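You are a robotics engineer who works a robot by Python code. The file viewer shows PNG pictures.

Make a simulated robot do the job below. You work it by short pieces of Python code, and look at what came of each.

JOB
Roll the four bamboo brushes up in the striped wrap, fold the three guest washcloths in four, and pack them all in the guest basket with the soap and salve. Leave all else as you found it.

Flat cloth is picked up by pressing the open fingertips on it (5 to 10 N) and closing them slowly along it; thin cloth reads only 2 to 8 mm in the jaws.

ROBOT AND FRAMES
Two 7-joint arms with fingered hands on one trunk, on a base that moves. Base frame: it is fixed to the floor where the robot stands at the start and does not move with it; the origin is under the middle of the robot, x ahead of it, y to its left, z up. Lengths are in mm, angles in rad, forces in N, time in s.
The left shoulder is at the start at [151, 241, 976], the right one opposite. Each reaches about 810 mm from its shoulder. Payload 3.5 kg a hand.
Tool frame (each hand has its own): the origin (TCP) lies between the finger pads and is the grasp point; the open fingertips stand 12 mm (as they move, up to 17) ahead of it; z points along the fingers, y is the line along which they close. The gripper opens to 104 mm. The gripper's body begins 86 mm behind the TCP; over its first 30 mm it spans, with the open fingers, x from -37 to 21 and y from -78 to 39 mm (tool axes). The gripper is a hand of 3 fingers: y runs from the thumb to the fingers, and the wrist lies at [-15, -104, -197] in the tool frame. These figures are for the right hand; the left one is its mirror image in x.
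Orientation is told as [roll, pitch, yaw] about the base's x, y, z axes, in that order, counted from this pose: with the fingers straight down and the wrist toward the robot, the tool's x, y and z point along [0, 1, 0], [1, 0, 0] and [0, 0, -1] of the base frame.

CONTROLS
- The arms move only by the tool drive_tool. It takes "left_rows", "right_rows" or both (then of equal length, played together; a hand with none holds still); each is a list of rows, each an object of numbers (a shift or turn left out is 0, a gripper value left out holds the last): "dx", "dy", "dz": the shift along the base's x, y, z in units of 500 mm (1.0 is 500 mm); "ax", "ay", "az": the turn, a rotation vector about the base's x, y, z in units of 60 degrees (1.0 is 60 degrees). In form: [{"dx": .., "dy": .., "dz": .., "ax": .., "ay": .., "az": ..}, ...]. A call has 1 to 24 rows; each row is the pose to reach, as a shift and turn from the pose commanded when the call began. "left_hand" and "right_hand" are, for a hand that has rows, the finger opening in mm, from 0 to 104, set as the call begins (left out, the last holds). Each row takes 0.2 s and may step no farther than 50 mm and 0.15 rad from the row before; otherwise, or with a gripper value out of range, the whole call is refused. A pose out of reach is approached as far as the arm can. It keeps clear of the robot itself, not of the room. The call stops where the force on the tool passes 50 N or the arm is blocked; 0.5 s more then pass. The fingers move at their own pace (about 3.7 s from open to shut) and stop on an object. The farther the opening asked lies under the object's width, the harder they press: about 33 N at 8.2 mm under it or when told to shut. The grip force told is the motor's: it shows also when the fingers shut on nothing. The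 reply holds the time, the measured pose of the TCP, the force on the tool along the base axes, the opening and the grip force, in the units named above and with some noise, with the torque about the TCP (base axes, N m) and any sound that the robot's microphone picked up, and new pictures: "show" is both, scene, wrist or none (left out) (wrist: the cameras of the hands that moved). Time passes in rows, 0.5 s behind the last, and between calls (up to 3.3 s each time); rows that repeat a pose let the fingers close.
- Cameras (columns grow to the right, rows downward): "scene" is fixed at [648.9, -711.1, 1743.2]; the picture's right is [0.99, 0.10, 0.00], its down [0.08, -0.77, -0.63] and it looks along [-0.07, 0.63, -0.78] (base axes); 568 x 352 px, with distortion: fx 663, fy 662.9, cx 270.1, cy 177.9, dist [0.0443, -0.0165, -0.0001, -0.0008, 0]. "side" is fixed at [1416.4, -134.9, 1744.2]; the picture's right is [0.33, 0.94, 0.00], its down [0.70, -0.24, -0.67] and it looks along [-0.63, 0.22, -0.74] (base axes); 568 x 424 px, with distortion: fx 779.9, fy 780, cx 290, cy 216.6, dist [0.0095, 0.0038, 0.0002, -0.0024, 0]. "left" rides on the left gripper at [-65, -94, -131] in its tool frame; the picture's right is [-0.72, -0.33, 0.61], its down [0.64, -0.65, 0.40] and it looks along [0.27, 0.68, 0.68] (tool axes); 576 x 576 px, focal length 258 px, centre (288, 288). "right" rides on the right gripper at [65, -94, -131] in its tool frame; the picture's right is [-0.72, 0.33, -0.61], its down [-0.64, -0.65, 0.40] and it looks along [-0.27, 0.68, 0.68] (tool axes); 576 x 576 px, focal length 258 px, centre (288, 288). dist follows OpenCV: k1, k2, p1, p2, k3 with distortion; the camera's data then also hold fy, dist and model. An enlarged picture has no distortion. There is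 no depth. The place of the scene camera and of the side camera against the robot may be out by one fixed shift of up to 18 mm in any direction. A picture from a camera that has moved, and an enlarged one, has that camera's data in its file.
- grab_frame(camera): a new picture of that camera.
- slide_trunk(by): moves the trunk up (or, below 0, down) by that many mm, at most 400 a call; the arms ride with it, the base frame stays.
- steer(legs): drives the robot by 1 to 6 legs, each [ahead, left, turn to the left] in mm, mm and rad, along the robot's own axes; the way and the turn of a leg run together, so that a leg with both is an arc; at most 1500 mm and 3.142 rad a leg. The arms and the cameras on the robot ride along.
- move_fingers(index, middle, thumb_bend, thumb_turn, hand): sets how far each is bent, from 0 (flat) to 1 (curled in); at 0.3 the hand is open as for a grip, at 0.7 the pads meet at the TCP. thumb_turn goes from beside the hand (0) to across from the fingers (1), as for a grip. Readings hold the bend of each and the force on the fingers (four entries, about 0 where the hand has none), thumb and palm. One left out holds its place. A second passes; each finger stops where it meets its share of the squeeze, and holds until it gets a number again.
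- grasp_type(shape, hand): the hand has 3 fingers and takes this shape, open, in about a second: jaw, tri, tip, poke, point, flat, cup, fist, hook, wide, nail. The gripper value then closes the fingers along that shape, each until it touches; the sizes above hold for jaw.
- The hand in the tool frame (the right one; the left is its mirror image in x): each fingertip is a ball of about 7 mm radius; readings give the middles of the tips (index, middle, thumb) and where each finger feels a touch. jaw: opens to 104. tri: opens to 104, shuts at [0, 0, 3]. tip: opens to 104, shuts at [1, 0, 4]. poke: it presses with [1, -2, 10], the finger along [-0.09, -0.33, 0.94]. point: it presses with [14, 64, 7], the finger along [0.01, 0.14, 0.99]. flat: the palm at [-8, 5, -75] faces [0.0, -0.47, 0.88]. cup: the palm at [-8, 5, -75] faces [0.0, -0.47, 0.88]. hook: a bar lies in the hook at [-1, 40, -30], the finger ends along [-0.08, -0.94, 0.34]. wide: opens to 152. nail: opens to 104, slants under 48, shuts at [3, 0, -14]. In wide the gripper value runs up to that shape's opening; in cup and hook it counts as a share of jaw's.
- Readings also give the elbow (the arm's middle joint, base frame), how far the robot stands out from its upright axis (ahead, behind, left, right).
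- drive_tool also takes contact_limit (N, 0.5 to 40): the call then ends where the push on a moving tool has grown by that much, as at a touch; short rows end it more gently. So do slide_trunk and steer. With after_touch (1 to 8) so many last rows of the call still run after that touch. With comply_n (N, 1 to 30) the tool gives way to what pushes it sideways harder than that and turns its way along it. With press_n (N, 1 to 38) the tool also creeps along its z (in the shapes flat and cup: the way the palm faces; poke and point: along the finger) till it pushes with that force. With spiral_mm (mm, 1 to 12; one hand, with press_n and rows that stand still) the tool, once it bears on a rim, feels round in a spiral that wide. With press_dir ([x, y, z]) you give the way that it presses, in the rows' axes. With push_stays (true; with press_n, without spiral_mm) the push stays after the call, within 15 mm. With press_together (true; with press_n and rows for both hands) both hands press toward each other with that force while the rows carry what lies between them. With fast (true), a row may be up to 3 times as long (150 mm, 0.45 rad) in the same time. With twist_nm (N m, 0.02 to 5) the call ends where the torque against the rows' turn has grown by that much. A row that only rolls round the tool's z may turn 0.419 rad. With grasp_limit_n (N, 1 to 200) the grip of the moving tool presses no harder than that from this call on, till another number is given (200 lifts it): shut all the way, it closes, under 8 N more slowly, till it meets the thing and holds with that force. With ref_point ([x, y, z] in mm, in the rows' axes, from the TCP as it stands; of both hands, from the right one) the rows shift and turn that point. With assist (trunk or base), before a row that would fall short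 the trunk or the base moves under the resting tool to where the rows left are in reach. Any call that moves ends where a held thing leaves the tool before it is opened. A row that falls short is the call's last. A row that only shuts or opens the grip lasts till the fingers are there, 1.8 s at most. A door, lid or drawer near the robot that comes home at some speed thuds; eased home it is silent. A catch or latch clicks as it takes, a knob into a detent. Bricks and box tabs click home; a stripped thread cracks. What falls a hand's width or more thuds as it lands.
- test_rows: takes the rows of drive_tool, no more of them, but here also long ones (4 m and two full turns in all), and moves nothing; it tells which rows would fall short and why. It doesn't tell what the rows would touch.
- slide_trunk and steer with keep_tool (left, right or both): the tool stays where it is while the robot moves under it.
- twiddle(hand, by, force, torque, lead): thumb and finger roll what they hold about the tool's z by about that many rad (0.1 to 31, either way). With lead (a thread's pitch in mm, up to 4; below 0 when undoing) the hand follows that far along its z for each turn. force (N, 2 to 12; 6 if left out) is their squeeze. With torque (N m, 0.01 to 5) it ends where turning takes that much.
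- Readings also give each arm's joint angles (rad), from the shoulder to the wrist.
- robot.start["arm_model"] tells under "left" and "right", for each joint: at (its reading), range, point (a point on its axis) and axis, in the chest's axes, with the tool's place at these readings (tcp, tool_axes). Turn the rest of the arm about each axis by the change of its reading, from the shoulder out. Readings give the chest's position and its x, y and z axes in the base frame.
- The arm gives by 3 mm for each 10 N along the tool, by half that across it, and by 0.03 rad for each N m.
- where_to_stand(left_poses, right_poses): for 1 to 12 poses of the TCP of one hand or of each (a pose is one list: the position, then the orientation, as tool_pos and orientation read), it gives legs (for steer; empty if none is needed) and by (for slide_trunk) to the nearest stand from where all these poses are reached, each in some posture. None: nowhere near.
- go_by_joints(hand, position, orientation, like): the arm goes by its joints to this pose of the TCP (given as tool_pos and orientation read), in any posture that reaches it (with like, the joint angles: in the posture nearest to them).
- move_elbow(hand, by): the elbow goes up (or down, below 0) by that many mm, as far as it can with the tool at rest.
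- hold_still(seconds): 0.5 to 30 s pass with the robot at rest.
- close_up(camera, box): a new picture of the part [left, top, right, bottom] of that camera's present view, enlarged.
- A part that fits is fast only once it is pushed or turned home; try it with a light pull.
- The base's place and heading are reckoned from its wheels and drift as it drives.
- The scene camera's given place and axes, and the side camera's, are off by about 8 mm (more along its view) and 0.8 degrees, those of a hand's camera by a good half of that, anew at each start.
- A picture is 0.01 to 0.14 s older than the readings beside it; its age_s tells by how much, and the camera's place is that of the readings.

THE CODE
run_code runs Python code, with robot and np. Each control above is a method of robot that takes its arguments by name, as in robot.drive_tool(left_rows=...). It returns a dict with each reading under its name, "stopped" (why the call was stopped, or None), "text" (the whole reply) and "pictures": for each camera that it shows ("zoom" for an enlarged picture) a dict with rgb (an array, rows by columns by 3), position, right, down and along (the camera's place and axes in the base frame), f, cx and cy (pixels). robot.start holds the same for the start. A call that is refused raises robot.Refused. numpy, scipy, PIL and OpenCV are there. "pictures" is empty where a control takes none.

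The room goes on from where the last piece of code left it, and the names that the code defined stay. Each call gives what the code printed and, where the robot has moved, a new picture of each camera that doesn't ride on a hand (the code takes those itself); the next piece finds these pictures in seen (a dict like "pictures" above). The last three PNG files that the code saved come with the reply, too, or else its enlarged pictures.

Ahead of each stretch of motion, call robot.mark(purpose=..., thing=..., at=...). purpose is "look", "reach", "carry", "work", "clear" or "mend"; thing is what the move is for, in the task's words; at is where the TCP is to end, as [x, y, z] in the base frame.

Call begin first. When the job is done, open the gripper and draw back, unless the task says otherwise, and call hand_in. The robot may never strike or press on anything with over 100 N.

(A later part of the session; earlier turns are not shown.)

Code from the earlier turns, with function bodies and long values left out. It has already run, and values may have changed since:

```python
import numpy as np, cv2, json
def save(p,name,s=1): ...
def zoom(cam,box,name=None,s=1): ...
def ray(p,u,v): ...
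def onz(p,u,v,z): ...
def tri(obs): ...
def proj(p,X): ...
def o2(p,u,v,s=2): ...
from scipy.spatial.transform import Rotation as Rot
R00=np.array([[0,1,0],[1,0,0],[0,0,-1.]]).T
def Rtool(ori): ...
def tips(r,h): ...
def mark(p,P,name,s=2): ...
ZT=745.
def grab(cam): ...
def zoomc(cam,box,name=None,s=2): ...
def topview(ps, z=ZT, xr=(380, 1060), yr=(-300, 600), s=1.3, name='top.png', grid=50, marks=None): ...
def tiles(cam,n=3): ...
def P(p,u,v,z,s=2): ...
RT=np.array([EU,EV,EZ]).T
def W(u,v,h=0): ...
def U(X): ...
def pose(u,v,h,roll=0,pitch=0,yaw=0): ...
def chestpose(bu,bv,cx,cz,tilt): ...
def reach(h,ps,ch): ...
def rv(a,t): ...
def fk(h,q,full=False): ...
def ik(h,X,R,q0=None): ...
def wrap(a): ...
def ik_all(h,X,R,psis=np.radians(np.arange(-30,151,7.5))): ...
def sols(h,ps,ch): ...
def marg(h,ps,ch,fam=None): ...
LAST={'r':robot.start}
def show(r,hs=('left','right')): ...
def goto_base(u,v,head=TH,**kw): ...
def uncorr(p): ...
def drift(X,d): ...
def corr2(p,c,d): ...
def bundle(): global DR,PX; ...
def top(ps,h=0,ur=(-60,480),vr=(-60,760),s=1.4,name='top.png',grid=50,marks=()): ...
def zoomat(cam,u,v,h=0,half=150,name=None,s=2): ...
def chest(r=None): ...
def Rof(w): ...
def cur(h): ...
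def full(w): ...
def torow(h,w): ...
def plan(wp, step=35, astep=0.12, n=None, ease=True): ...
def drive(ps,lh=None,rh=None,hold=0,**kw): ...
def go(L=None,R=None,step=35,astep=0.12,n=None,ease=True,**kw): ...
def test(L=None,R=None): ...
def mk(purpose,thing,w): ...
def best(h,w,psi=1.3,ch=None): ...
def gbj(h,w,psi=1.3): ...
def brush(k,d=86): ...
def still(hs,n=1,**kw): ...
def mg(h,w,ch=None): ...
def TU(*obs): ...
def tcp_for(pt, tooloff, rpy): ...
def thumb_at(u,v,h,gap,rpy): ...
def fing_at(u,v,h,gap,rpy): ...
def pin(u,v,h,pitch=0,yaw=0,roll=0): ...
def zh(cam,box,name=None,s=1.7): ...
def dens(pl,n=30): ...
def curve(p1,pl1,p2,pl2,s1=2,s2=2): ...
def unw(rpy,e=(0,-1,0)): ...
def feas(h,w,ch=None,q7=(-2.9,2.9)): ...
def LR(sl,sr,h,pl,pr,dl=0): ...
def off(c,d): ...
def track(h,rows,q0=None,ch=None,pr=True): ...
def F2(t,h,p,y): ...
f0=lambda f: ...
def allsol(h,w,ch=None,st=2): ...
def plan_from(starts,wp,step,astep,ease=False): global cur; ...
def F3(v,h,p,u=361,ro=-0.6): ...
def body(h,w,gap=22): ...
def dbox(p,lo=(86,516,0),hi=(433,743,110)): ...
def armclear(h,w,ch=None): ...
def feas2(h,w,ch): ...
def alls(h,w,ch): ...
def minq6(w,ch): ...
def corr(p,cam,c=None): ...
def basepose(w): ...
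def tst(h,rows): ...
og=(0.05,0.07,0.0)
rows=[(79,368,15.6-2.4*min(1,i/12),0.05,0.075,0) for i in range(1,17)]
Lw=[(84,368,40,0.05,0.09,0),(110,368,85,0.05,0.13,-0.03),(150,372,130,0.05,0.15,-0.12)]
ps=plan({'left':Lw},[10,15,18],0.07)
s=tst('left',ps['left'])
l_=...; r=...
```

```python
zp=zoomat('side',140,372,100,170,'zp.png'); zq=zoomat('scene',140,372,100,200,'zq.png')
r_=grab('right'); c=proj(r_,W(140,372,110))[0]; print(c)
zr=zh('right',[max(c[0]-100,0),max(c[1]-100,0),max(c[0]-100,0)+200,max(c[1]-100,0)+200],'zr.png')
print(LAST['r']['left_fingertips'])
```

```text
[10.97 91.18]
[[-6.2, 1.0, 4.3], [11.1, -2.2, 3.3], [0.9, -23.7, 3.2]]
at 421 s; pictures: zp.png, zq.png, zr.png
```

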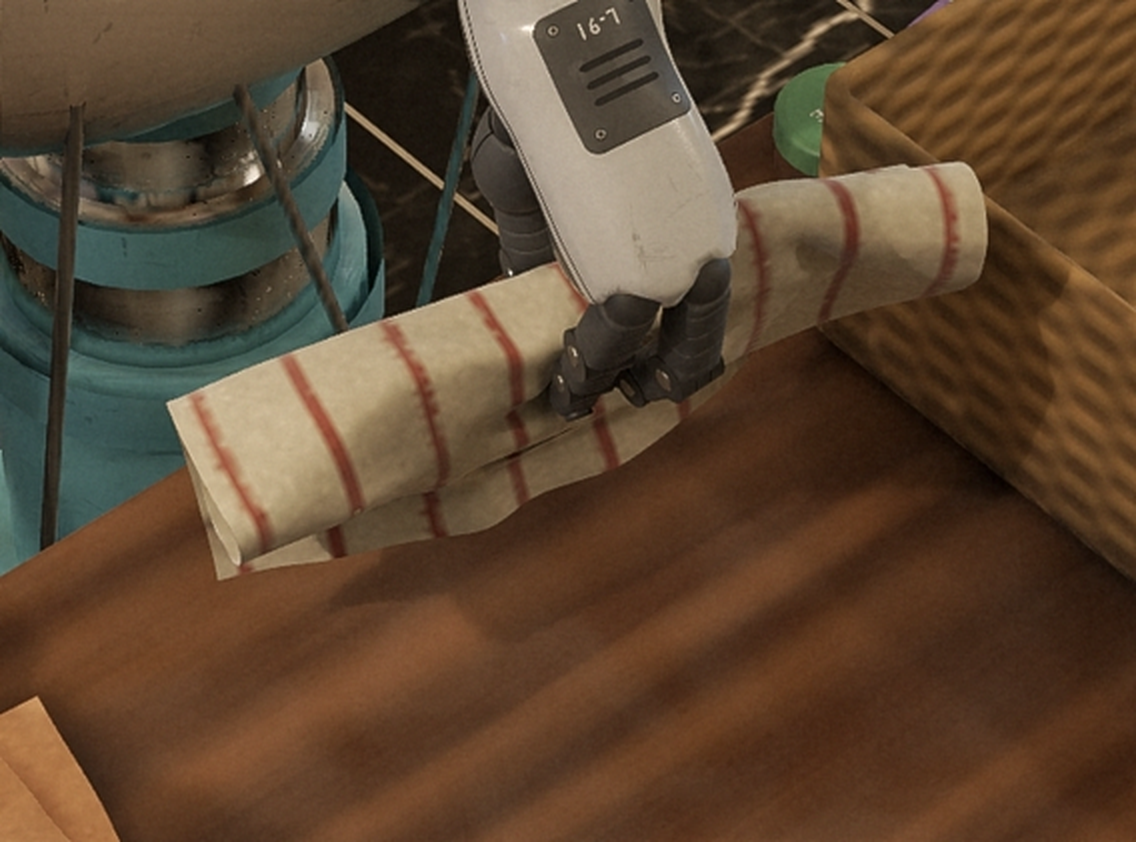

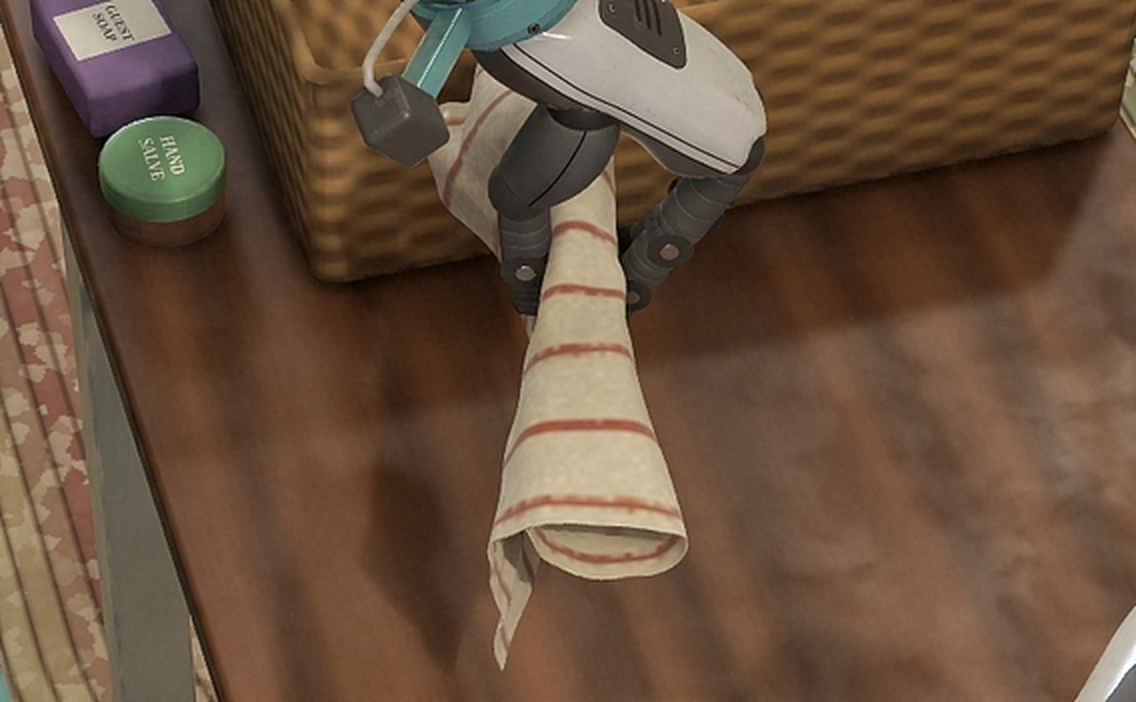

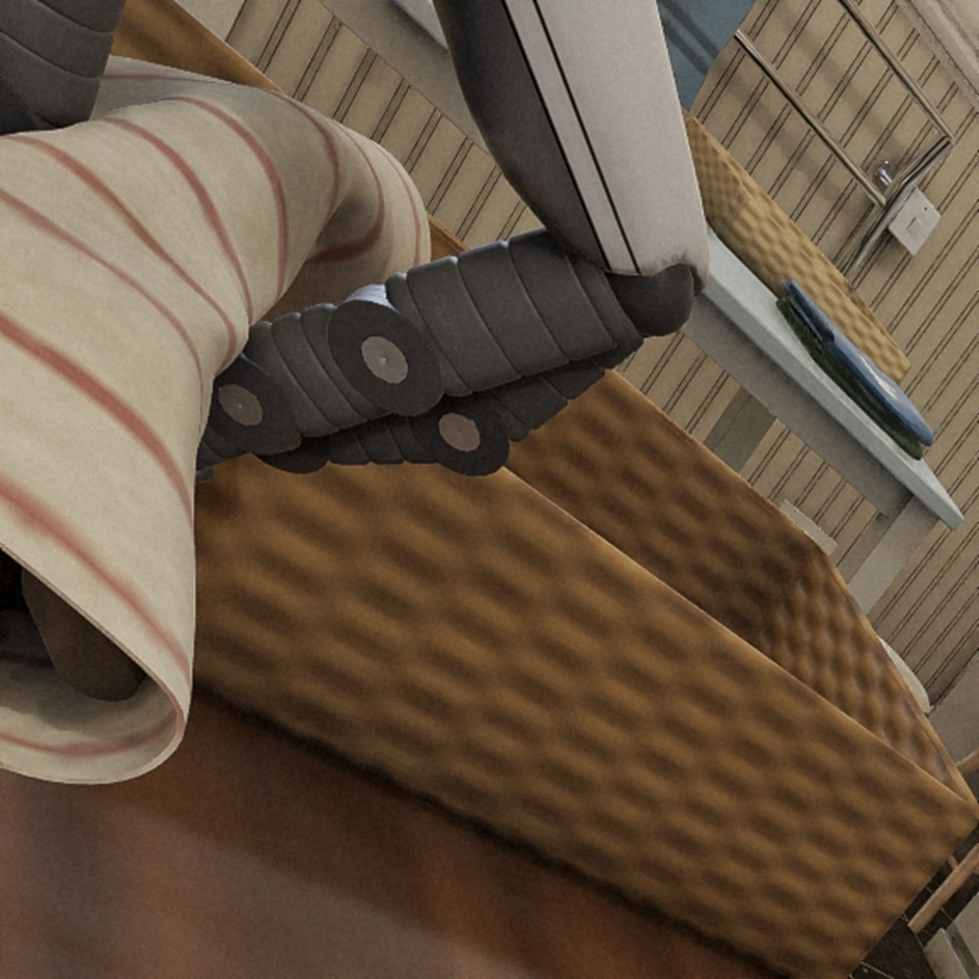

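```python
a=TU((zq,490,541,2),(zp,166,404,2))[0]; b=TU((zq,688,540,2),(zp,240,565,2))[0]; c=TU((zq,502,668,2),(zp,218,580,2))[0]; e=U(P(zp,978,225,ZT+130,2))
print(a,b,c,e.round())
mid=(a+b)/2; ang=np.arctan2(e[0]-mid[0],e[1]-mid[1]); print('axis turned by',ang)
yw=float(np.clip(-1.57+(ang-0.12),-1.75,-1.35)); print(yw)
Lw=[(195,420,182,0.05,0.17,-0.42),(255,555,200,0.05,0.22,-1.1),(275,640,175,0.05,0.25,yw+0.04),(276,652,115,0.05,0.25,yw)]
ps=plan({'left':Lw},[24,28,24,16],0.1); s=tst('left',ps['left']); print(len(ps['left']),s)
if s.startswith('every') and c[2]>55:
    r=drive(ps)
    bp=zoomat('side',260,650,60,250,'bp.png'); bq=zoomat('scene',260,650,60,260,'bq.png')
    l_=grab('left'); save(l_,'l.png',1.6)
```

```text
[ 79.2 268.6 131.2] [141.4 248.6 131.3] [ 86.9 276.7  54. ] [179. 503. 130.]
axis turned by 0.2725255284554281
-1.417474471544572
20 every row is in reach
at 422 s; pictures: scene, side
```

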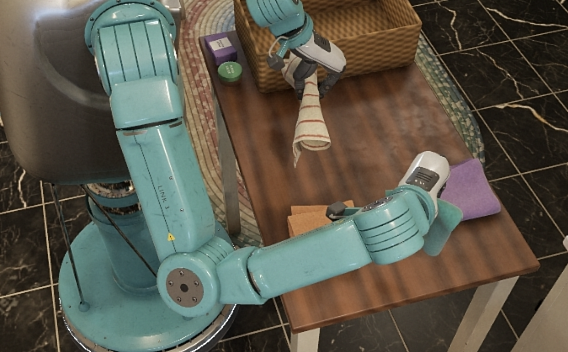

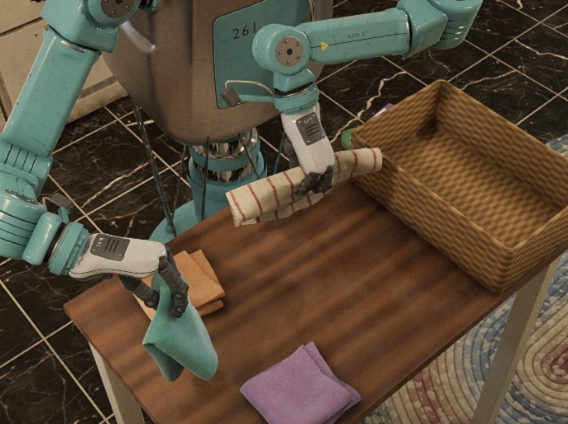

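```python
yw=-1.44
Lw=[(195,412,195,0.05,0.17,-0.42),(255,550,214,0.05,0.22,-1.1),(275,632,185,0.05,0.25,yw+0.04),(276,640,115,0.05,0.25,yw)]
ps=plan({'left':Lw},[24,28,24,17],0.1); s=tst('left',ps['left']); print(len(ps['left']),s)
if s.startswith('every'):
    r=drive(ps)
    bp=zoomat('side',260,650,60,250,'bp.png'); bq=zoomat('scene',260,650,60,260,'bq.png')
    l_=grab('left'); save(l_,'l.png',1.6)
```

```text
21 every row is in reach
t 426.8 stopped: None 
  left uvh [276.6 640.2 114. ] rpy [ 0.05  0.25 -1.44] F [ 1.1 -0.5 -0.4] gap 3.2 grip 8.0 q [ 1.44  0.72 -1.32  1.69  1.5  -1.26 -0.55] elb [ 87. 899. 323.]
   ["left joints allow a turn about the tool's z of: [2.443, -3.316]"]
at 428 s; pictures: scene, side, bp.png, bq.png, l.png
```

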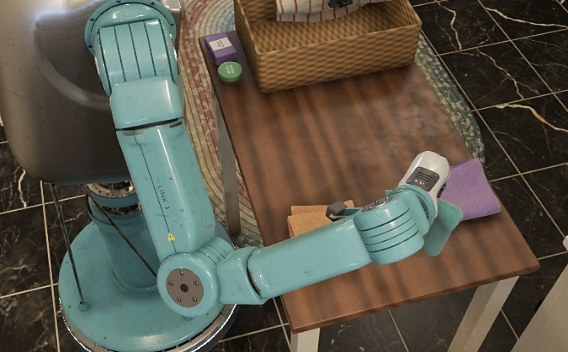

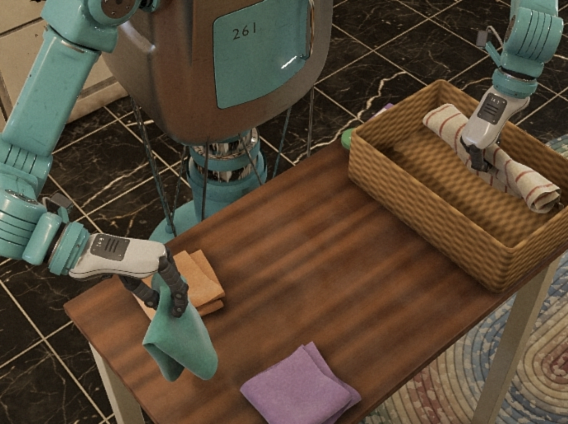

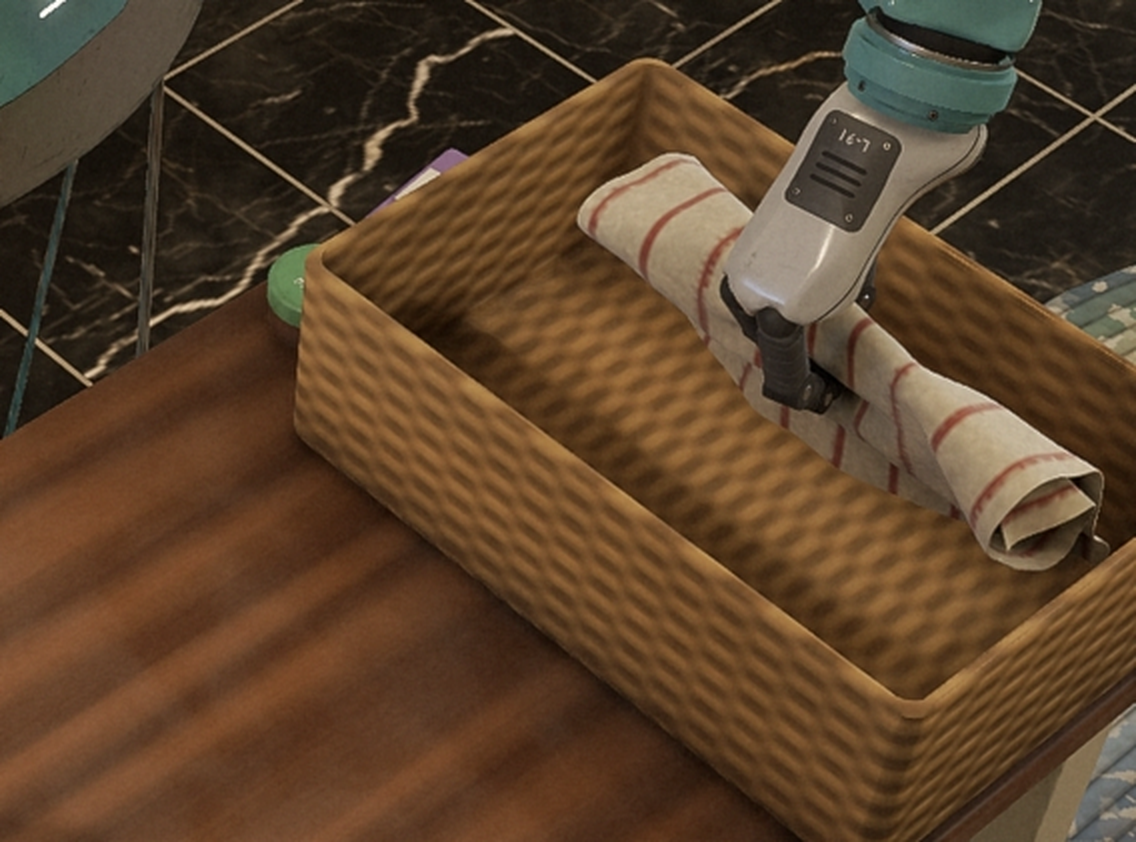

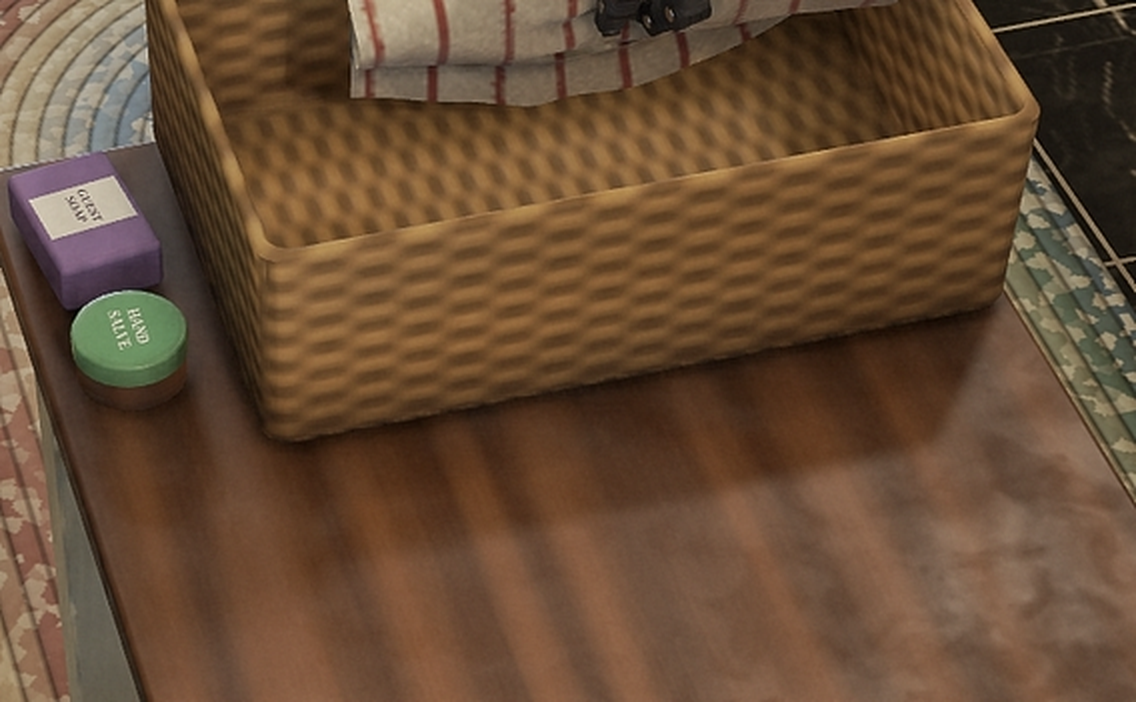

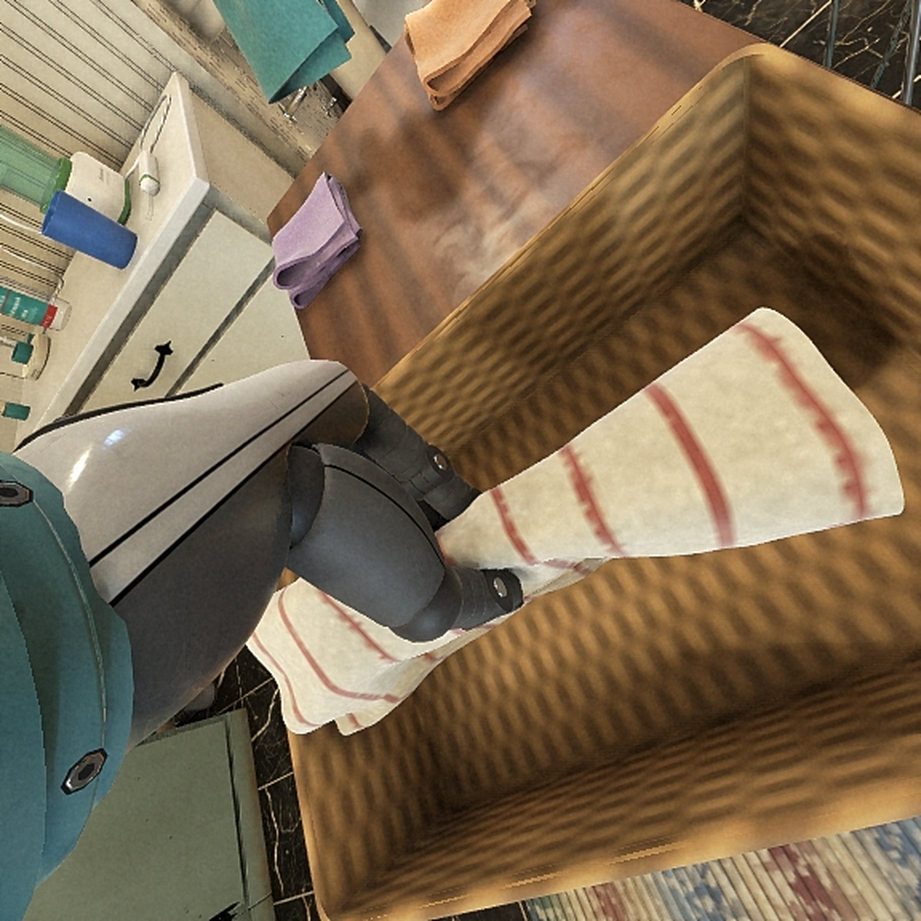

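```python
print('near end right',TU((bp,580,215,2),(l_,765,310,1.6)))
print('near end left',TU((bp,692,158,2),(l_,903,508,1.6)))
print('far end left',TU((bp,1101,472,2),(l_,300,733,1.6)))
print('far tail',TU((bp,1107,548,2),(l_,345,733,1.6)))
for hh in (100,110,120): print(hh,U(P(bp,985,545,ZT+hh,2)).round(),U(P(bp,1040,520,ZT+hh,2)).round())
```

```text
near end right (array([152.8, 630.7, 123.1]), [0.8, 0.8])
near end left (array([164. , 692.7, 128.2]), [0.6, 0.6])
far end left (array([400.2, 675.1, 122.6]), [0.5, 0.5])
far tail (array([413.1, 680.8,  85. ]), [1.5, 1.5])
100 [385. 628. 100.] [391. 656. 100.]
110 [390. 619. 110.] [395. 647. 110.]
120 [394. 609. 120.] [400. 637. 120.]
at 428 s; pictures: none, as the robot has not moved
```

```python
yw=-1.40
Lw=[(280,644,86,0.05,0.25,yw),(282,666,57,0.05,0.25,yw),(282,688,34,0.05,0.25,yw),(282,696,25,0.05,0.25,yw)]
ps=plan({'left':Lw},[14,12,10,7],0.1); s=tst('left',ps['left']); print(len(ps['left']),s)
mk('carry','the brushes rolled in the striped wrap',Lw[-1])
r=drive(ps)
mk('clear','the brushes rolled in the striped wrap',(282,694,60))
rows=[(282,696-0.3*i,25+0.5*i,0.05,0.25,yw) for i in range(1,10)]
r=drive({'left':rows},lh=54)
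bp=zoomat('side',280,690,30,200,'bp.png')
l_=grab('left'); save(l_,'l.png',1.6)
```

```text
11 every row is in reach
t 430.6 stopped: None 
  left uvh [281.4 696.3  25.3] rpy [ 0.05  0.25 -1.4 ] F [ 1.4 -0.2 -0.2] gap 3.2 grip 8.1 q [ 1.28  0.8  -1.36  1.57  1.47 -1.09 -0.74] elb [ 59. 917. 292.]
   ["left joints allow a turn about the tool's z of: [2.269, -3.316]"]
t 432.5 stopped: None 
  left uvh [281.9 692.9  29.9] rpy [ 0.05  0.25 -1.41] F [ 1.5 -0.   0. ] gap 54.1 grip 0.1 q [ 1.28  0.79 -1.36  1.57  1.47 -1.1  -0.73] elb [ 61. 916. 293.]
   ["left joints allow a turn about the tool's z of: [2.269, -3.316]"]
at 433 s; pictures: scene, side, bp.png, l.png
```

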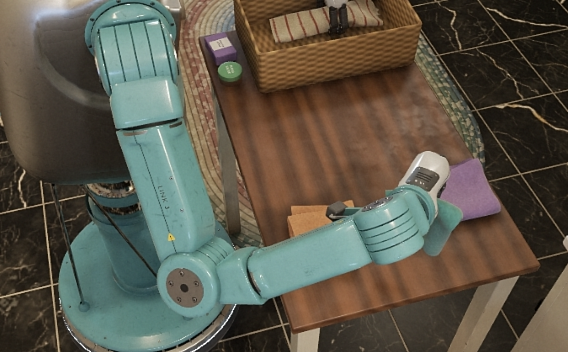

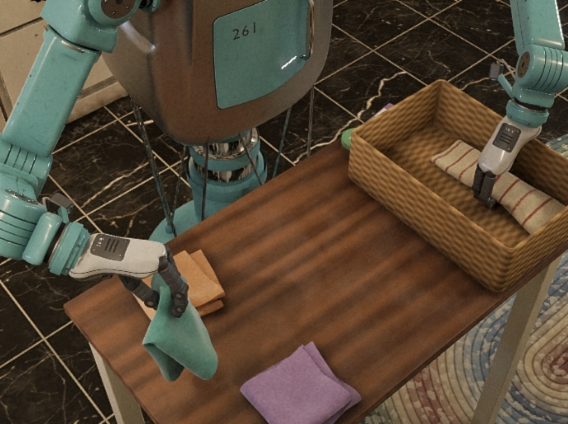

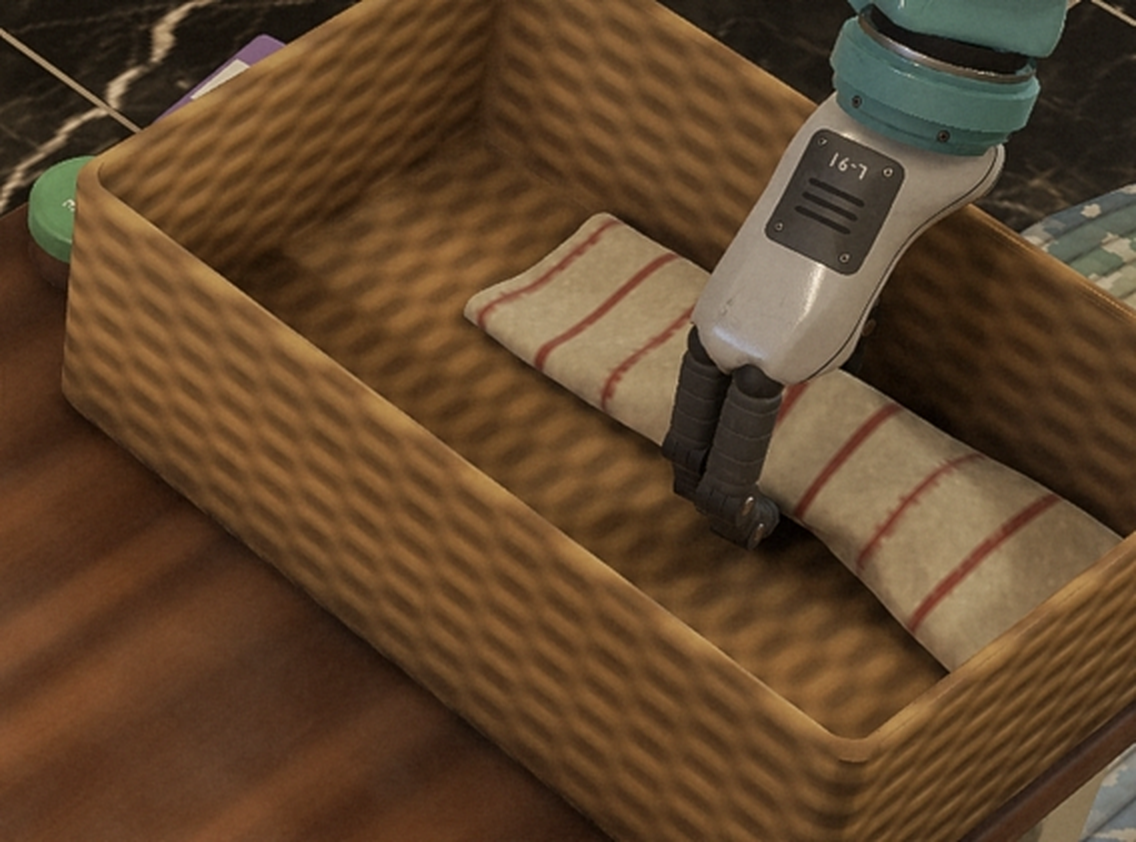

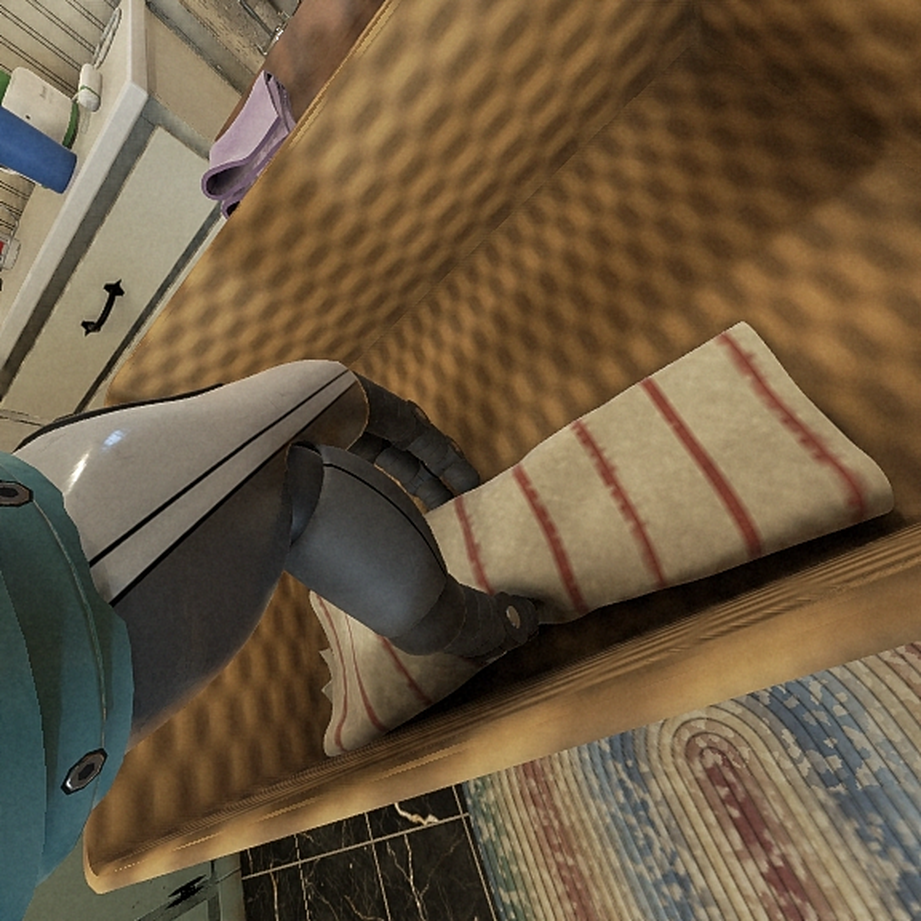

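```python
Lw=[(281,692,75,0.05,0.25,-1.4),(272,700,150,0.05,0.22,-1.38),(245,780,205,0.0,0.15,-1.3),(215,860,215,0,0.1,-1.2)]
Rw=[(262,190,190,-0.06,-0.78,0.72),(285,310,198,-0.06,-0.75,0.5),(345,470,228,-0.06,-0.52,0.2),(385,580,228,-0.06,-0.45,0.03)]
ps=plan({'left':Lw,'right':Rw},32,0.1); print(len(ps['left']))
_=track('right',ps['right']); test(L=ps['left'],R=ps['right'])
```

```text
19
(22, np.float64(0.61), np.float64(0.08), array([ 0.18,  0.63,  0.59,  1.91, -1.59,  1.36,  2.31]))
(22, np.float64(0.57), np.float64(0.09), array([ 0.15,  0.58,  0.57,  1.95, -1.56,  1.27,  2.29]))
(22, np.float64(0.53), np.float64(0.1), array([ 0.12,  0.53,  0.53,  1.99, -1.55,  1.17,  2.27]))
(22, np.float64(0.48), np.float64(0.09), array([ 0.11,  0.5 ,  0.48,  2.04, -1.57,  1.08,  2.28]))
(22, np.float64(0.42), np.float64(0.09), array([ 0.11,  0.47,  0.4 ,  2.1 , -1.66,  1.01,  2.35]))
(22, np.float64(0.34), np.float64(0.16), array([ 0.11,  0.44,  0.31,  2.18, -1.82,  0.94,  2.48]))
(15, np.float64(0.26), np.float64(0.25), array([ 0.15,  0.3 ,  0.25,  2.26, -2.07,  0.99,  2.59]))
(7, np.float64(0.19), np.float64(0.26), array([ 0.18,  0.16,  0.17,  2.32, -2.33,  1.04,  2.67]))
(0, np.float64(0.16), np.float64(0.24), array([ 0.21,  0.02,  0.08,  2.35, -2.56,  1.08,  2.71]))
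(-7, np.float64(0.06), np.float64(0.24), array([ 0.26, -0.14, -0.01,  2.35, -2.8 ,  1.14,  2.73]))
(60, np.float64(0.2), np.float64(2.79), array([ 0.84,  0.72, -0.91,  2.31, -0.  , -1.12,  0.93]))
(60, np.float64(0.27), np.float64(0.18), array([ 0.98,  0.58, -1.  ,  2.24,  0.01, -1.3 ,  0.95]))
(60, np.float64(0.37), np.float64(0.14), array([ 1.08,  0.45, -1.05,  2.14,  0.03, -1.43,  0.97]))
(60, np.float64(0.49), np.float64(0.13), array([ 1.14,  0.32, -1.08,  2.02,  0.03, -1.51,  0.99]))
(60, np.float64(0.45), np.float64(0.12), array([ 1.19,  0.21, -1.11,  1.9 ,  0.01, -1.56,  1.01]))
(60, np.float64(0.43), np.float64(0.13), array([ 1.22,  0.1 , -1.13,  1.77, -0.01, -1.58,  1.04]))
(60, np.float64(0.41), np.float64(0.13), array([ 1.26,  0.01, -1.14,  1.64, -0.02, -1.59,  1.06]))
(60, np.float64(0.32), np.float64(0.13), array([ 1.29, -0.09, -1.15,  1.51, -0.04, -1.58,  1.08]))
(60, np.float64(0.23), np.float64(0.13), array([ 1.31, -0.17, -1.15,  1.38, -0.05, -1.56,  1.11]))
every row is in reach
left fingertips at the last pose, as now bent (base frame): [[526.0, 617.0, 953.0], [538.0, 629.0, 953.0], [483.0, 671.0, 960.0]]
right fingertips at the last pose, as now bent (base frame): [[770.0, 453.0, 971.0], [776.0, 438.0, 971.0], [755.0, 438.0, 962.0]]
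at 433 s; pictures: scene, side
```

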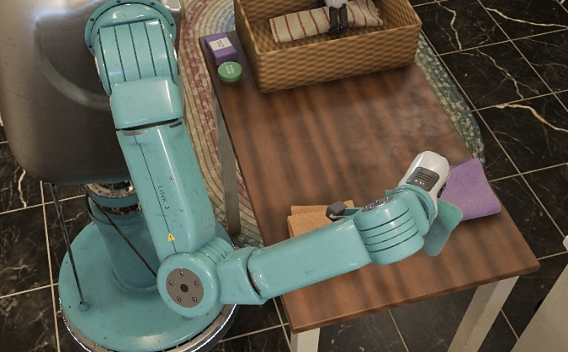

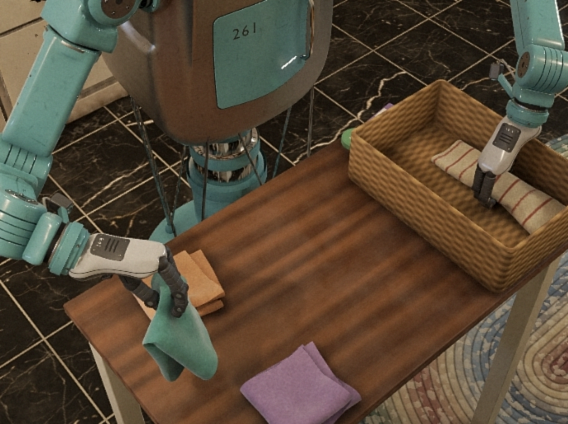

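```python
n1=10
mk('carry','folded teal guest washcloth',(322,592,36))
r=drive({h:ps[h][:n1] for h in ps})
print(r['right_joint angles'])
if r['right_joint angles'][5]<0.05 and abs(r['right_joint angles'][6])<2.2:
    r=drive({h:ps[h][n1:] for h in ps})
    bp=zoomat('side',300,620,100,250,'bp.png')
    l_=grab('left'); save(l_,'l.png',1.6); r_=grab('right'); save(r_,'r.png',1.6)
```

```text
t 435.1 stopped: None 
  left uvh [267.3 710.2 167.5] rpy [ 0.05  0.2  -1.36] F [ 1.   0.1 -0.3] gap 54.1 grip 0.2 q [ 1.48  0.95 -1.25  1.78  1.64 -1.31 -0.6 ] elb [ 46. 949. 350.]
  right uvh [297.2 349.8 205.1] rpy [-0.06 -0.71  0.42] F [-0.2 -0.6  0.3] gap 0.0 grip 14.6 q [ 0.26 -0.03 -0.07  2.35 -2.82  1.1   2.86] elb [-96. 250.  96.]
   ["left joints allow a turn about the tool's z of: [2.618, -3.142]", "right joints allow a turn about the tool's z of: [0.0, -5.411]"]
[0.262, -0.026, -0.072, 2.346, -2.815, 1.101, 2.859]
at 435 s; pictures: scene, side
```

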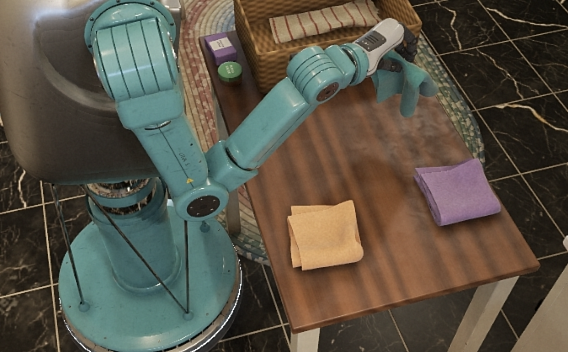

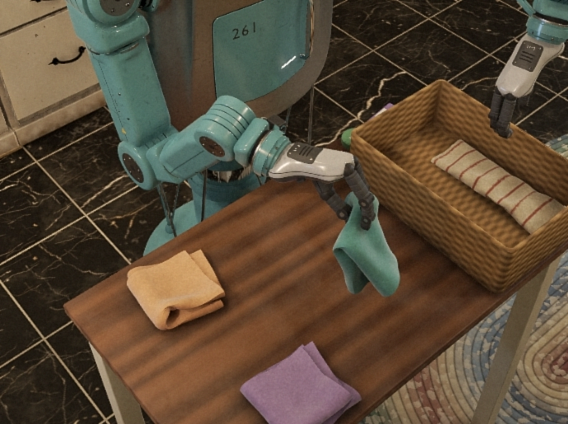

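```python
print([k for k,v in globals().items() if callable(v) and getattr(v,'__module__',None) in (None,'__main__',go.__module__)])
ch=chest()
for y in (0.42,0.6,0.8,0.95,1.1):
  for p in (-0.71,-0.85):
    w=(297,350,205,-0.06,p,y); ss=[s for s in alls('right',w,ch) if -10<=s[0]<=110]
    print(y,p,[(s[0],s[2][4],s[2][5],s[2][6]) for s in ss if s[2][5]>0 and s[0]%15 in (0,)], '|',[(s[0],s[2][4],s[2][5],s[2][6]) for s in ss if s[2][5]<0 and s[0]%15==0 and s[0]>40])
```

```text
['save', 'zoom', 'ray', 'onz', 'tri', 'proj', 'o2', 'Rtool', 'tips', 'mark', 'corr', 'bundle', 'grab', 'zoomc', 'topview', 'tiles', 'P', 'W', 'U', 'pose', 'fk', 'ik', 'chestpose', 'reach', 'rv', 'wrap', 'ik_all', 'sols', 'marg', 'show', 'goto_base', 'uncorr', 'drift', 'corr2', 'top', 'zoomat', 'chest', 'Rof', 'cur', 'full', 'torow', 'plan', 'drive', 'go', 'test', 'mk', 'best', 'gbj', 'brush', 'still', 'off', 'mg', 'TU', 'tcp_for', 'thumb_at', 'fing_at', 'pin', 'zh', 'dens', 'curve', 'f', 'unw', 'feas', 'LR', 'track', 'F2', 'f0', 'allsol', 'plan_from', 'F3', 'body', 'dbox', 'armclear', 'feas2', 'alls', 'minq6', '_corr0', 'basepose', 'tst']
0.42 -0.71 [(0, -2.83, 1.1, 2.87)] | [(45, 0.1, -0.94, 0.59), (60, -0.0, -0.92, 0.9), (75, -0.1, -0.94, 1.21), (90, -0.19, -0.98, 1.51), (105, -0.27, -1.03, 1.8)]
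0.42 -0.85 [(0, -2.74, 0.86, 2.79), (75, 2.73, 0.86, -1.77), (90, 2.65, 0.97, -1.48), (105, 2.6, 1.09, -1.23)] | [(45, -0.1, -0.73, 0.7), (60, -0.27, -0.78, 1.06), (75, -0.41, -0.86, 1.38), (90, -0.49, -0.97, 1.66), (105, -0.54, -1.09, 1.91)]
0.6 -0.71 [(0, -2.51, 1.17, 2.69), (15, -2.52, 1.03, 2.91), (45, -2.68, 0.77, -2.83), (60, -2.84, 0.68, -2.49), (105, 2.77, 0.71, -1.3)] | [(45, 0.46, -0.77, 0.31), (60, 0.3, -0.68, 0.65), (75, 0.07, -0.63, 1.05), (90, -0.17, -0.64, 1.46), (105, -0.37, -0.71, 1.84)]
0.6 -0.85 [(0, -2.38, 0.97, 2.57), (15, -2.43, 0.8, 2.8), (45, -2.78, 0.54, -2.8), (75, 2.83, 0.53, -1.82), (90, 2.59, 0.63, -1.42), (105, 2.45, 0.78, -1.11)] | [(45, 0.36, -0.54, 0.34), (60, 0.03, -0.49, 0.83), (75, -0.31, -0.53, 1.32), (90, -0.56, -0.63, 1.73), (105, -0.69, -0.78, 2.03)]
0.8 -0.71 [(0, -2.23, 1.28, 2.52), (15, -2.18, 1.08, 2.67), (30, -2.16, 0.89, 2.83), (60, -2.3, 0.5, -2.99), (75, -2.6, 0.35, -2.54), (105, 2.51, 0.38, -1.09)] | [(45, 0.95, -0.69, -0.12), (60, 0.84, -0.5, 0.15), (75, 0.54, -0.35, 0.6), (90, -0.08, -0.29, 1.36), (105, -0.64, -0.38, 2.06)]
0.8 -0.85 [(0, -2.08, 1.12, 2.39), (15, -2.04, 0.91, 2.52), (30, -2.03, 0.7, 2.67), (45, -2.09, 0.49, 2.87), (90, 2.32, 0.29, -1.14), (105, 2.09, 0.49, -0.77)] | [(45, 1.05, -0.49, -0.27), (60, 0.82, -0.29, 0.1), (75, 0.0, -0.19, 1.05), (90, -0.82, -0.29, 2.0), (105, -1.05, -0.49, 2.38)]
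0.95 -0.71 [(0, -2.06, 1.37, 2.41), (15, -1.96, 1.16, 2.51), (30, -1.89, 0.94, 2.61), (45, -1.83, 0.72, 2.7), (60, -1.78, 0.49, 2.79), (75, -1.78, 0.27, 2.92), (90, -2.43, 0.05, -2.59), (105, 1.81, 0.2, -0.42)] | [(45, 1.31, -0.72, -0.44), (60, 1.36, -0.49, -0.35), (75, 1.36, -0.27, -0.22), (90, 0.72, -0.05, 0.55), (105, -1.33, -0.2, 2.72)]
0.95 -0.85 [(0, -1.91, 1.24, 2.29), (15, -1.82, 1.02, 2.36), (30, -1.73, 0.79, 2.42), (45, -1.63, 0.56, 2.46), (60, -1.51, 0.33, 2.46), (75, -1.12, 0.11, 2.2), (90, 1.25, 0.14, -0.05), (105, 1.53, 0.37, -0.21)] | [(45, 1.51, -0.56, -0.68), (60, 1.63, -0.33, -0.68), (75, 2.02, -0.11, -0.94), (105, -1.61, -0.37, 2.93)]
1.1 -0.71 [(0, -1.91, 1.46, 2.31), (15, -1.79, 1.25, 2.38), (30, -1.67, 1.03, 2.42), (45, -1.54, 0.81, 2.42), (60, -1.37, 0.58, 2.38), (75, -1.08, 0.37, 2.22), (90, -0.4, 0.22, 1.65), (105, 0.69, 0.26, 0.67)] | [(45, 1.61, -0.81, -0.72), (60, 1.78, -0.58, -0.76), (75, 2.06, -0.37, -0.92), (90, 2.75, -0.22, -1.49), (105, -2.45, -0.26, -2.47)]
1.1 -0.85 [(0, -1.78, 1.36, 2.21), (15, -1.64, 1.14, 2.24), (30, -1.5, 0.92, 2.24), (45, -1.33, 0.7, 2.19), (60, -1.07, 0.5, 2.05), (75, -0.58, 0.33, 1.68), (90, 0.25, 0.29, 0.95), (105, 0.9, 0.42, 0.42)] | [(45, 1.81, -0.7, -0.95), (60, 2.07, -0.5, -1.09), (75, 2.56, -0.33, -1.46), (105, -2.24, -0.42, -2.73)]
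at 435 s; pictures: none, as the robot has not moved
```

```python
q0=np.array(LAST['r']['right_joint angles']); pc,Rc=chest()
for wt in [(340,470,235,-0.06,-0.5,0.2),(300,380,225,-0.06,-0.7,0.6)]:
  for s_ in [s for s in alls('right',wt,(pc,Rc)) if s[0] in (45,75) and s[2][5]<0]:
    q1=np.array(s_[2]); print(wt,s_)
    for a in np.linspace(0,1,7):
        out=fk('right',q0+a*(q1-q0)); p_,R_=out[0],out[1]
        print('   ',U(Rc@p_+pc).round(),Rot.from_matrix(RT.T@Rc@R_@R00.T).as_euler('xyz').round(2))
```

```text
(340, 470, 235, -0.06, -0.5, 0.2) (45, 0.45, [0.99, 0.17, -0.89, 2.0, -0.07, -1.56, 0.76], [83.0, 212.0, 199.0])
    [297. 350. 206.] [-0.06 -0.72  0.42]
    [290. 440. 345.] [-0.57 -1.23  1.17]
    [263. 456. 456.] [-2.49 -1.36  3.14]
    [279. 433. 501.] [ 2.73 -1.22 -2.17]
    [337. 432. 466.] [ 1.77 -1.17 -1.36]
    [373. 461. 360.] [ 0.64 -0.99 -0.38]
    [340. 468. 231.] [-0.06 -0.49  0.2 ]
(340, 470, 235, -0.06, -0.5, 0.2) (75, 0.47, [1.38, 0.36, -1.3, 2.0, 0.18, -1.54, 1.21], [127.0, 159.0, 295.0])
    [297. 350. 206.] [-0.06 -0.72  0.42]
    [273. 470. 365.] [-0.56 -1.25  1.28]
    [217. 510. 479.] [-2.41 -1.36 -2.93]
    [221. 515. 525.] [ 2.88 -1.24 -1.89]
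    [281. 536. 490.] [ 1.83 -1.2  -0.97]
    [337. 542. 373.] [ 0.69 -0.98 -0.13]
    [340. 469. 233.] [-0.06 -0.5   0.2 ]
(300, 380, 225, -0.06, -0.7, 0.6) (45, 0.22, [0.59, 0.63, -0.52, 2.29, 0.39, -0.89, 0.4], [-26.0, 73.0, 172.0])
    [297. 350. 206.] [-0.06 -0.72  0.42]
    [276. 420. 306.] [-0.56 -1.08  1.18]
    [243. 432. 392.] [-1.49 -1.26  2.19]
    [244. 404. 439.] [-2.39 -1.34  3.03]
    [286. 377. 423.] [ 2.52 -1.51 -1.99]
    [323. 374. 341.] [ 0.21 -1.21  0.25]
    [301. 381. 225.] [-0.06 -0.7   0.6 ]
(300, 380, 225, -0.06, -0.7, 0.6) (75, 0.22, [1.07, 0.95, -1.12, 2.29, 0.12, -0.76, 1.05], [11.0, 9.0, 279.0])
    [297. 350. 206.] [-0.06 -0.72  0.42]
    [266. 450. 314.] [-0.57 -1.05  1.27]
    [206. 497. 387.] [-1.2  -1.16  2.14]
    [183. 501. 423.] [-1.56 -1.26  2.59]
    [216. 489. 413.] [-1.11 -1.42  2.09]
    [274. 457. 343.] [-0.03 -1.2   0.81]
    [302. 381. 227.] [-0.07 -0.71  0.61]
at 435 s; pictures: none, as the robot has not moved
```

```python
w=(302,370,215,-0.06,-0.8,1.12)
print([(s[0],s[2][4:],s[3]) for s in alls('right',w,chest()) if 70<=s[0]<=105 and s[2][5]>0])
r=go(L=[(250,770,205,0.0,0.15,-1.3),(215,860,215,0,0.1,-1.2)],R=[(300,360,210,-0.06,-0.76,0.77),w],step=30,astep=0.12)
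e=U(r['right_elbow']); tgt=[s[3][2] for s in alls('right',w,chest()) if s[0]==90][0]; print(e,tgt)
r=robot.move_elbow(hand='right',by=float(tgt-e[2])); show(r,['right'])
```

```text
[(75, [-0.85, 0.32, 1.98], [-4.0, -3.0, 283.0]), (82, [-0.48, 0.25, 1.67], [3.0, -9.0, 310.0]), (90, [0.04, 0.22, 1.21], [12.0, -12.0, 338.0]), (98, [0.54, 0.26, 0.77], [21.0, -10.0, 365.0]), (105, [0.89, 0.33, 0.48], [30.0, -5.0, 391.0])]
t 439.2 stopped: None 
  left uvh [214.6 860.5 214.3] rpy [ 0.   0.1 -1.2] F [ 0.8 -0.6  0. ] gap 54.1 grip 0.1 q [ 1.41  1.4  -1.09  1.77  1.95 -1.36 -0.85] elb [ -70. 1014.  379.]
  right uvh [301.4 369.6 215. ] rpy [-0.07 -0.8   1.13] F [ 0.1  0.1 -1.3] gap 0.0 grip 14.6 q [ 0.52  0.31 -0.03  1.91 -1.72  1.15  2.33] elb [-26. 147. 131.]
   ["left joints allow a turn about the tool's z of: [2.443, -3.491]", "right joints allow a turn about the tool's z of: [0.698, -6.283]"]
[-25.55 147.03 131.  ] 337.0
t 441.6 stopped: None 
  right uvh [301.8 369.8 214.3] rpy [-0.07 -0.8   1.12] F [-0.2 -0.7 -0.8] gap 0.0 grip 14.2 q [ 1.28  1.07 -1.36  1.91 -0.28  0.23  1.49] elb [  6. -10. 321.]
at 442 s; pictures: scene, side
```

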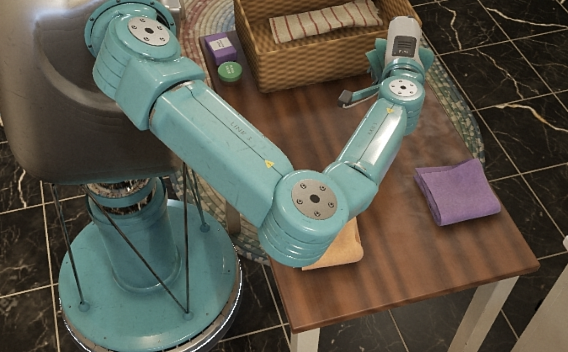

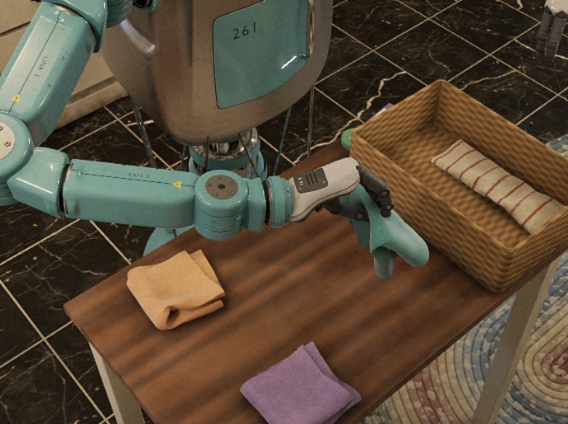

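```python
Rw=[(322,435,228,-0.06,-0.76,0.72),(352,520,232,-0.06,-0.6,0.3),(372,596,215,-0.06,-0.47,0.03),(375,598,170,-0.06,-0.45,0.0)]
p3=plan({'right':Rw},[28,28,28,18],0.11); t=track('right',p3['right'],pr=False); print([(a[0],a[3][4:].tolist()) for a in t[::2]]); s=tst('right',p3['right']); print(s)
mk('carry','folded teal guest washcloth',(322,592,36))
r=drive({'right':p3['right'][:6]})
if r['right_joint angles'][5]<0:
    r=drive({'right':p3['right'][6:]})
    bp=zoomat('side',330,620,100,200,'bp.png'); bq=zoomat('scene',330,600,100,200,'bq.png')
    l_=grab('left'); save(l_,'l.png',1.6); r_=grab('right')
```

```text
[(82, [-0.85, 0.11, 2.04]), (90, [-0.23, -0.3, 1.53]), (90, [-0.11, -0.73, 1.46]), (90, [0.03, -1.12, 1.43]), (90, [0.17, -1.4, 1.45]), (90, [0.27, -1.54, 1.48]), (90, [0.28, -1.53, 1.5]), (90, [0.25, -1.49, 1.54])]
every row is in reach
t 443.7 stopped: None 
  right uvh [331.2 462.2 230.8] rpy [-0.06 -0.72  0.57] F [-0.1 -0.6  0. ] gap 0.0 grip 14.7 q [ 1.48  0.68 -1.56  2.13 -0.03 -0.94  1.41] elb [ 97.  73. 326.]
   ["right joints allow a turn about the tool's z of: [1.745, -5.76]"]
t 445.8 stopped: None 
  right uvh [375.1 597.9 169.2] rpy [-0.06 -0.45 -0.  ] F [ 0.2 -0.7  1.5] gap 0.0 grip 15.6 q [ 1.46 -0.18 -1.54  1.27  0.17 -1.5   1.48] elb [132. 322. 311.]
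   ["right joints allow a turn about the tool's z of: [0.524, -2.094]"]
at 448 s; pictures: scene, side, bp.png, bq.png, l.png
```

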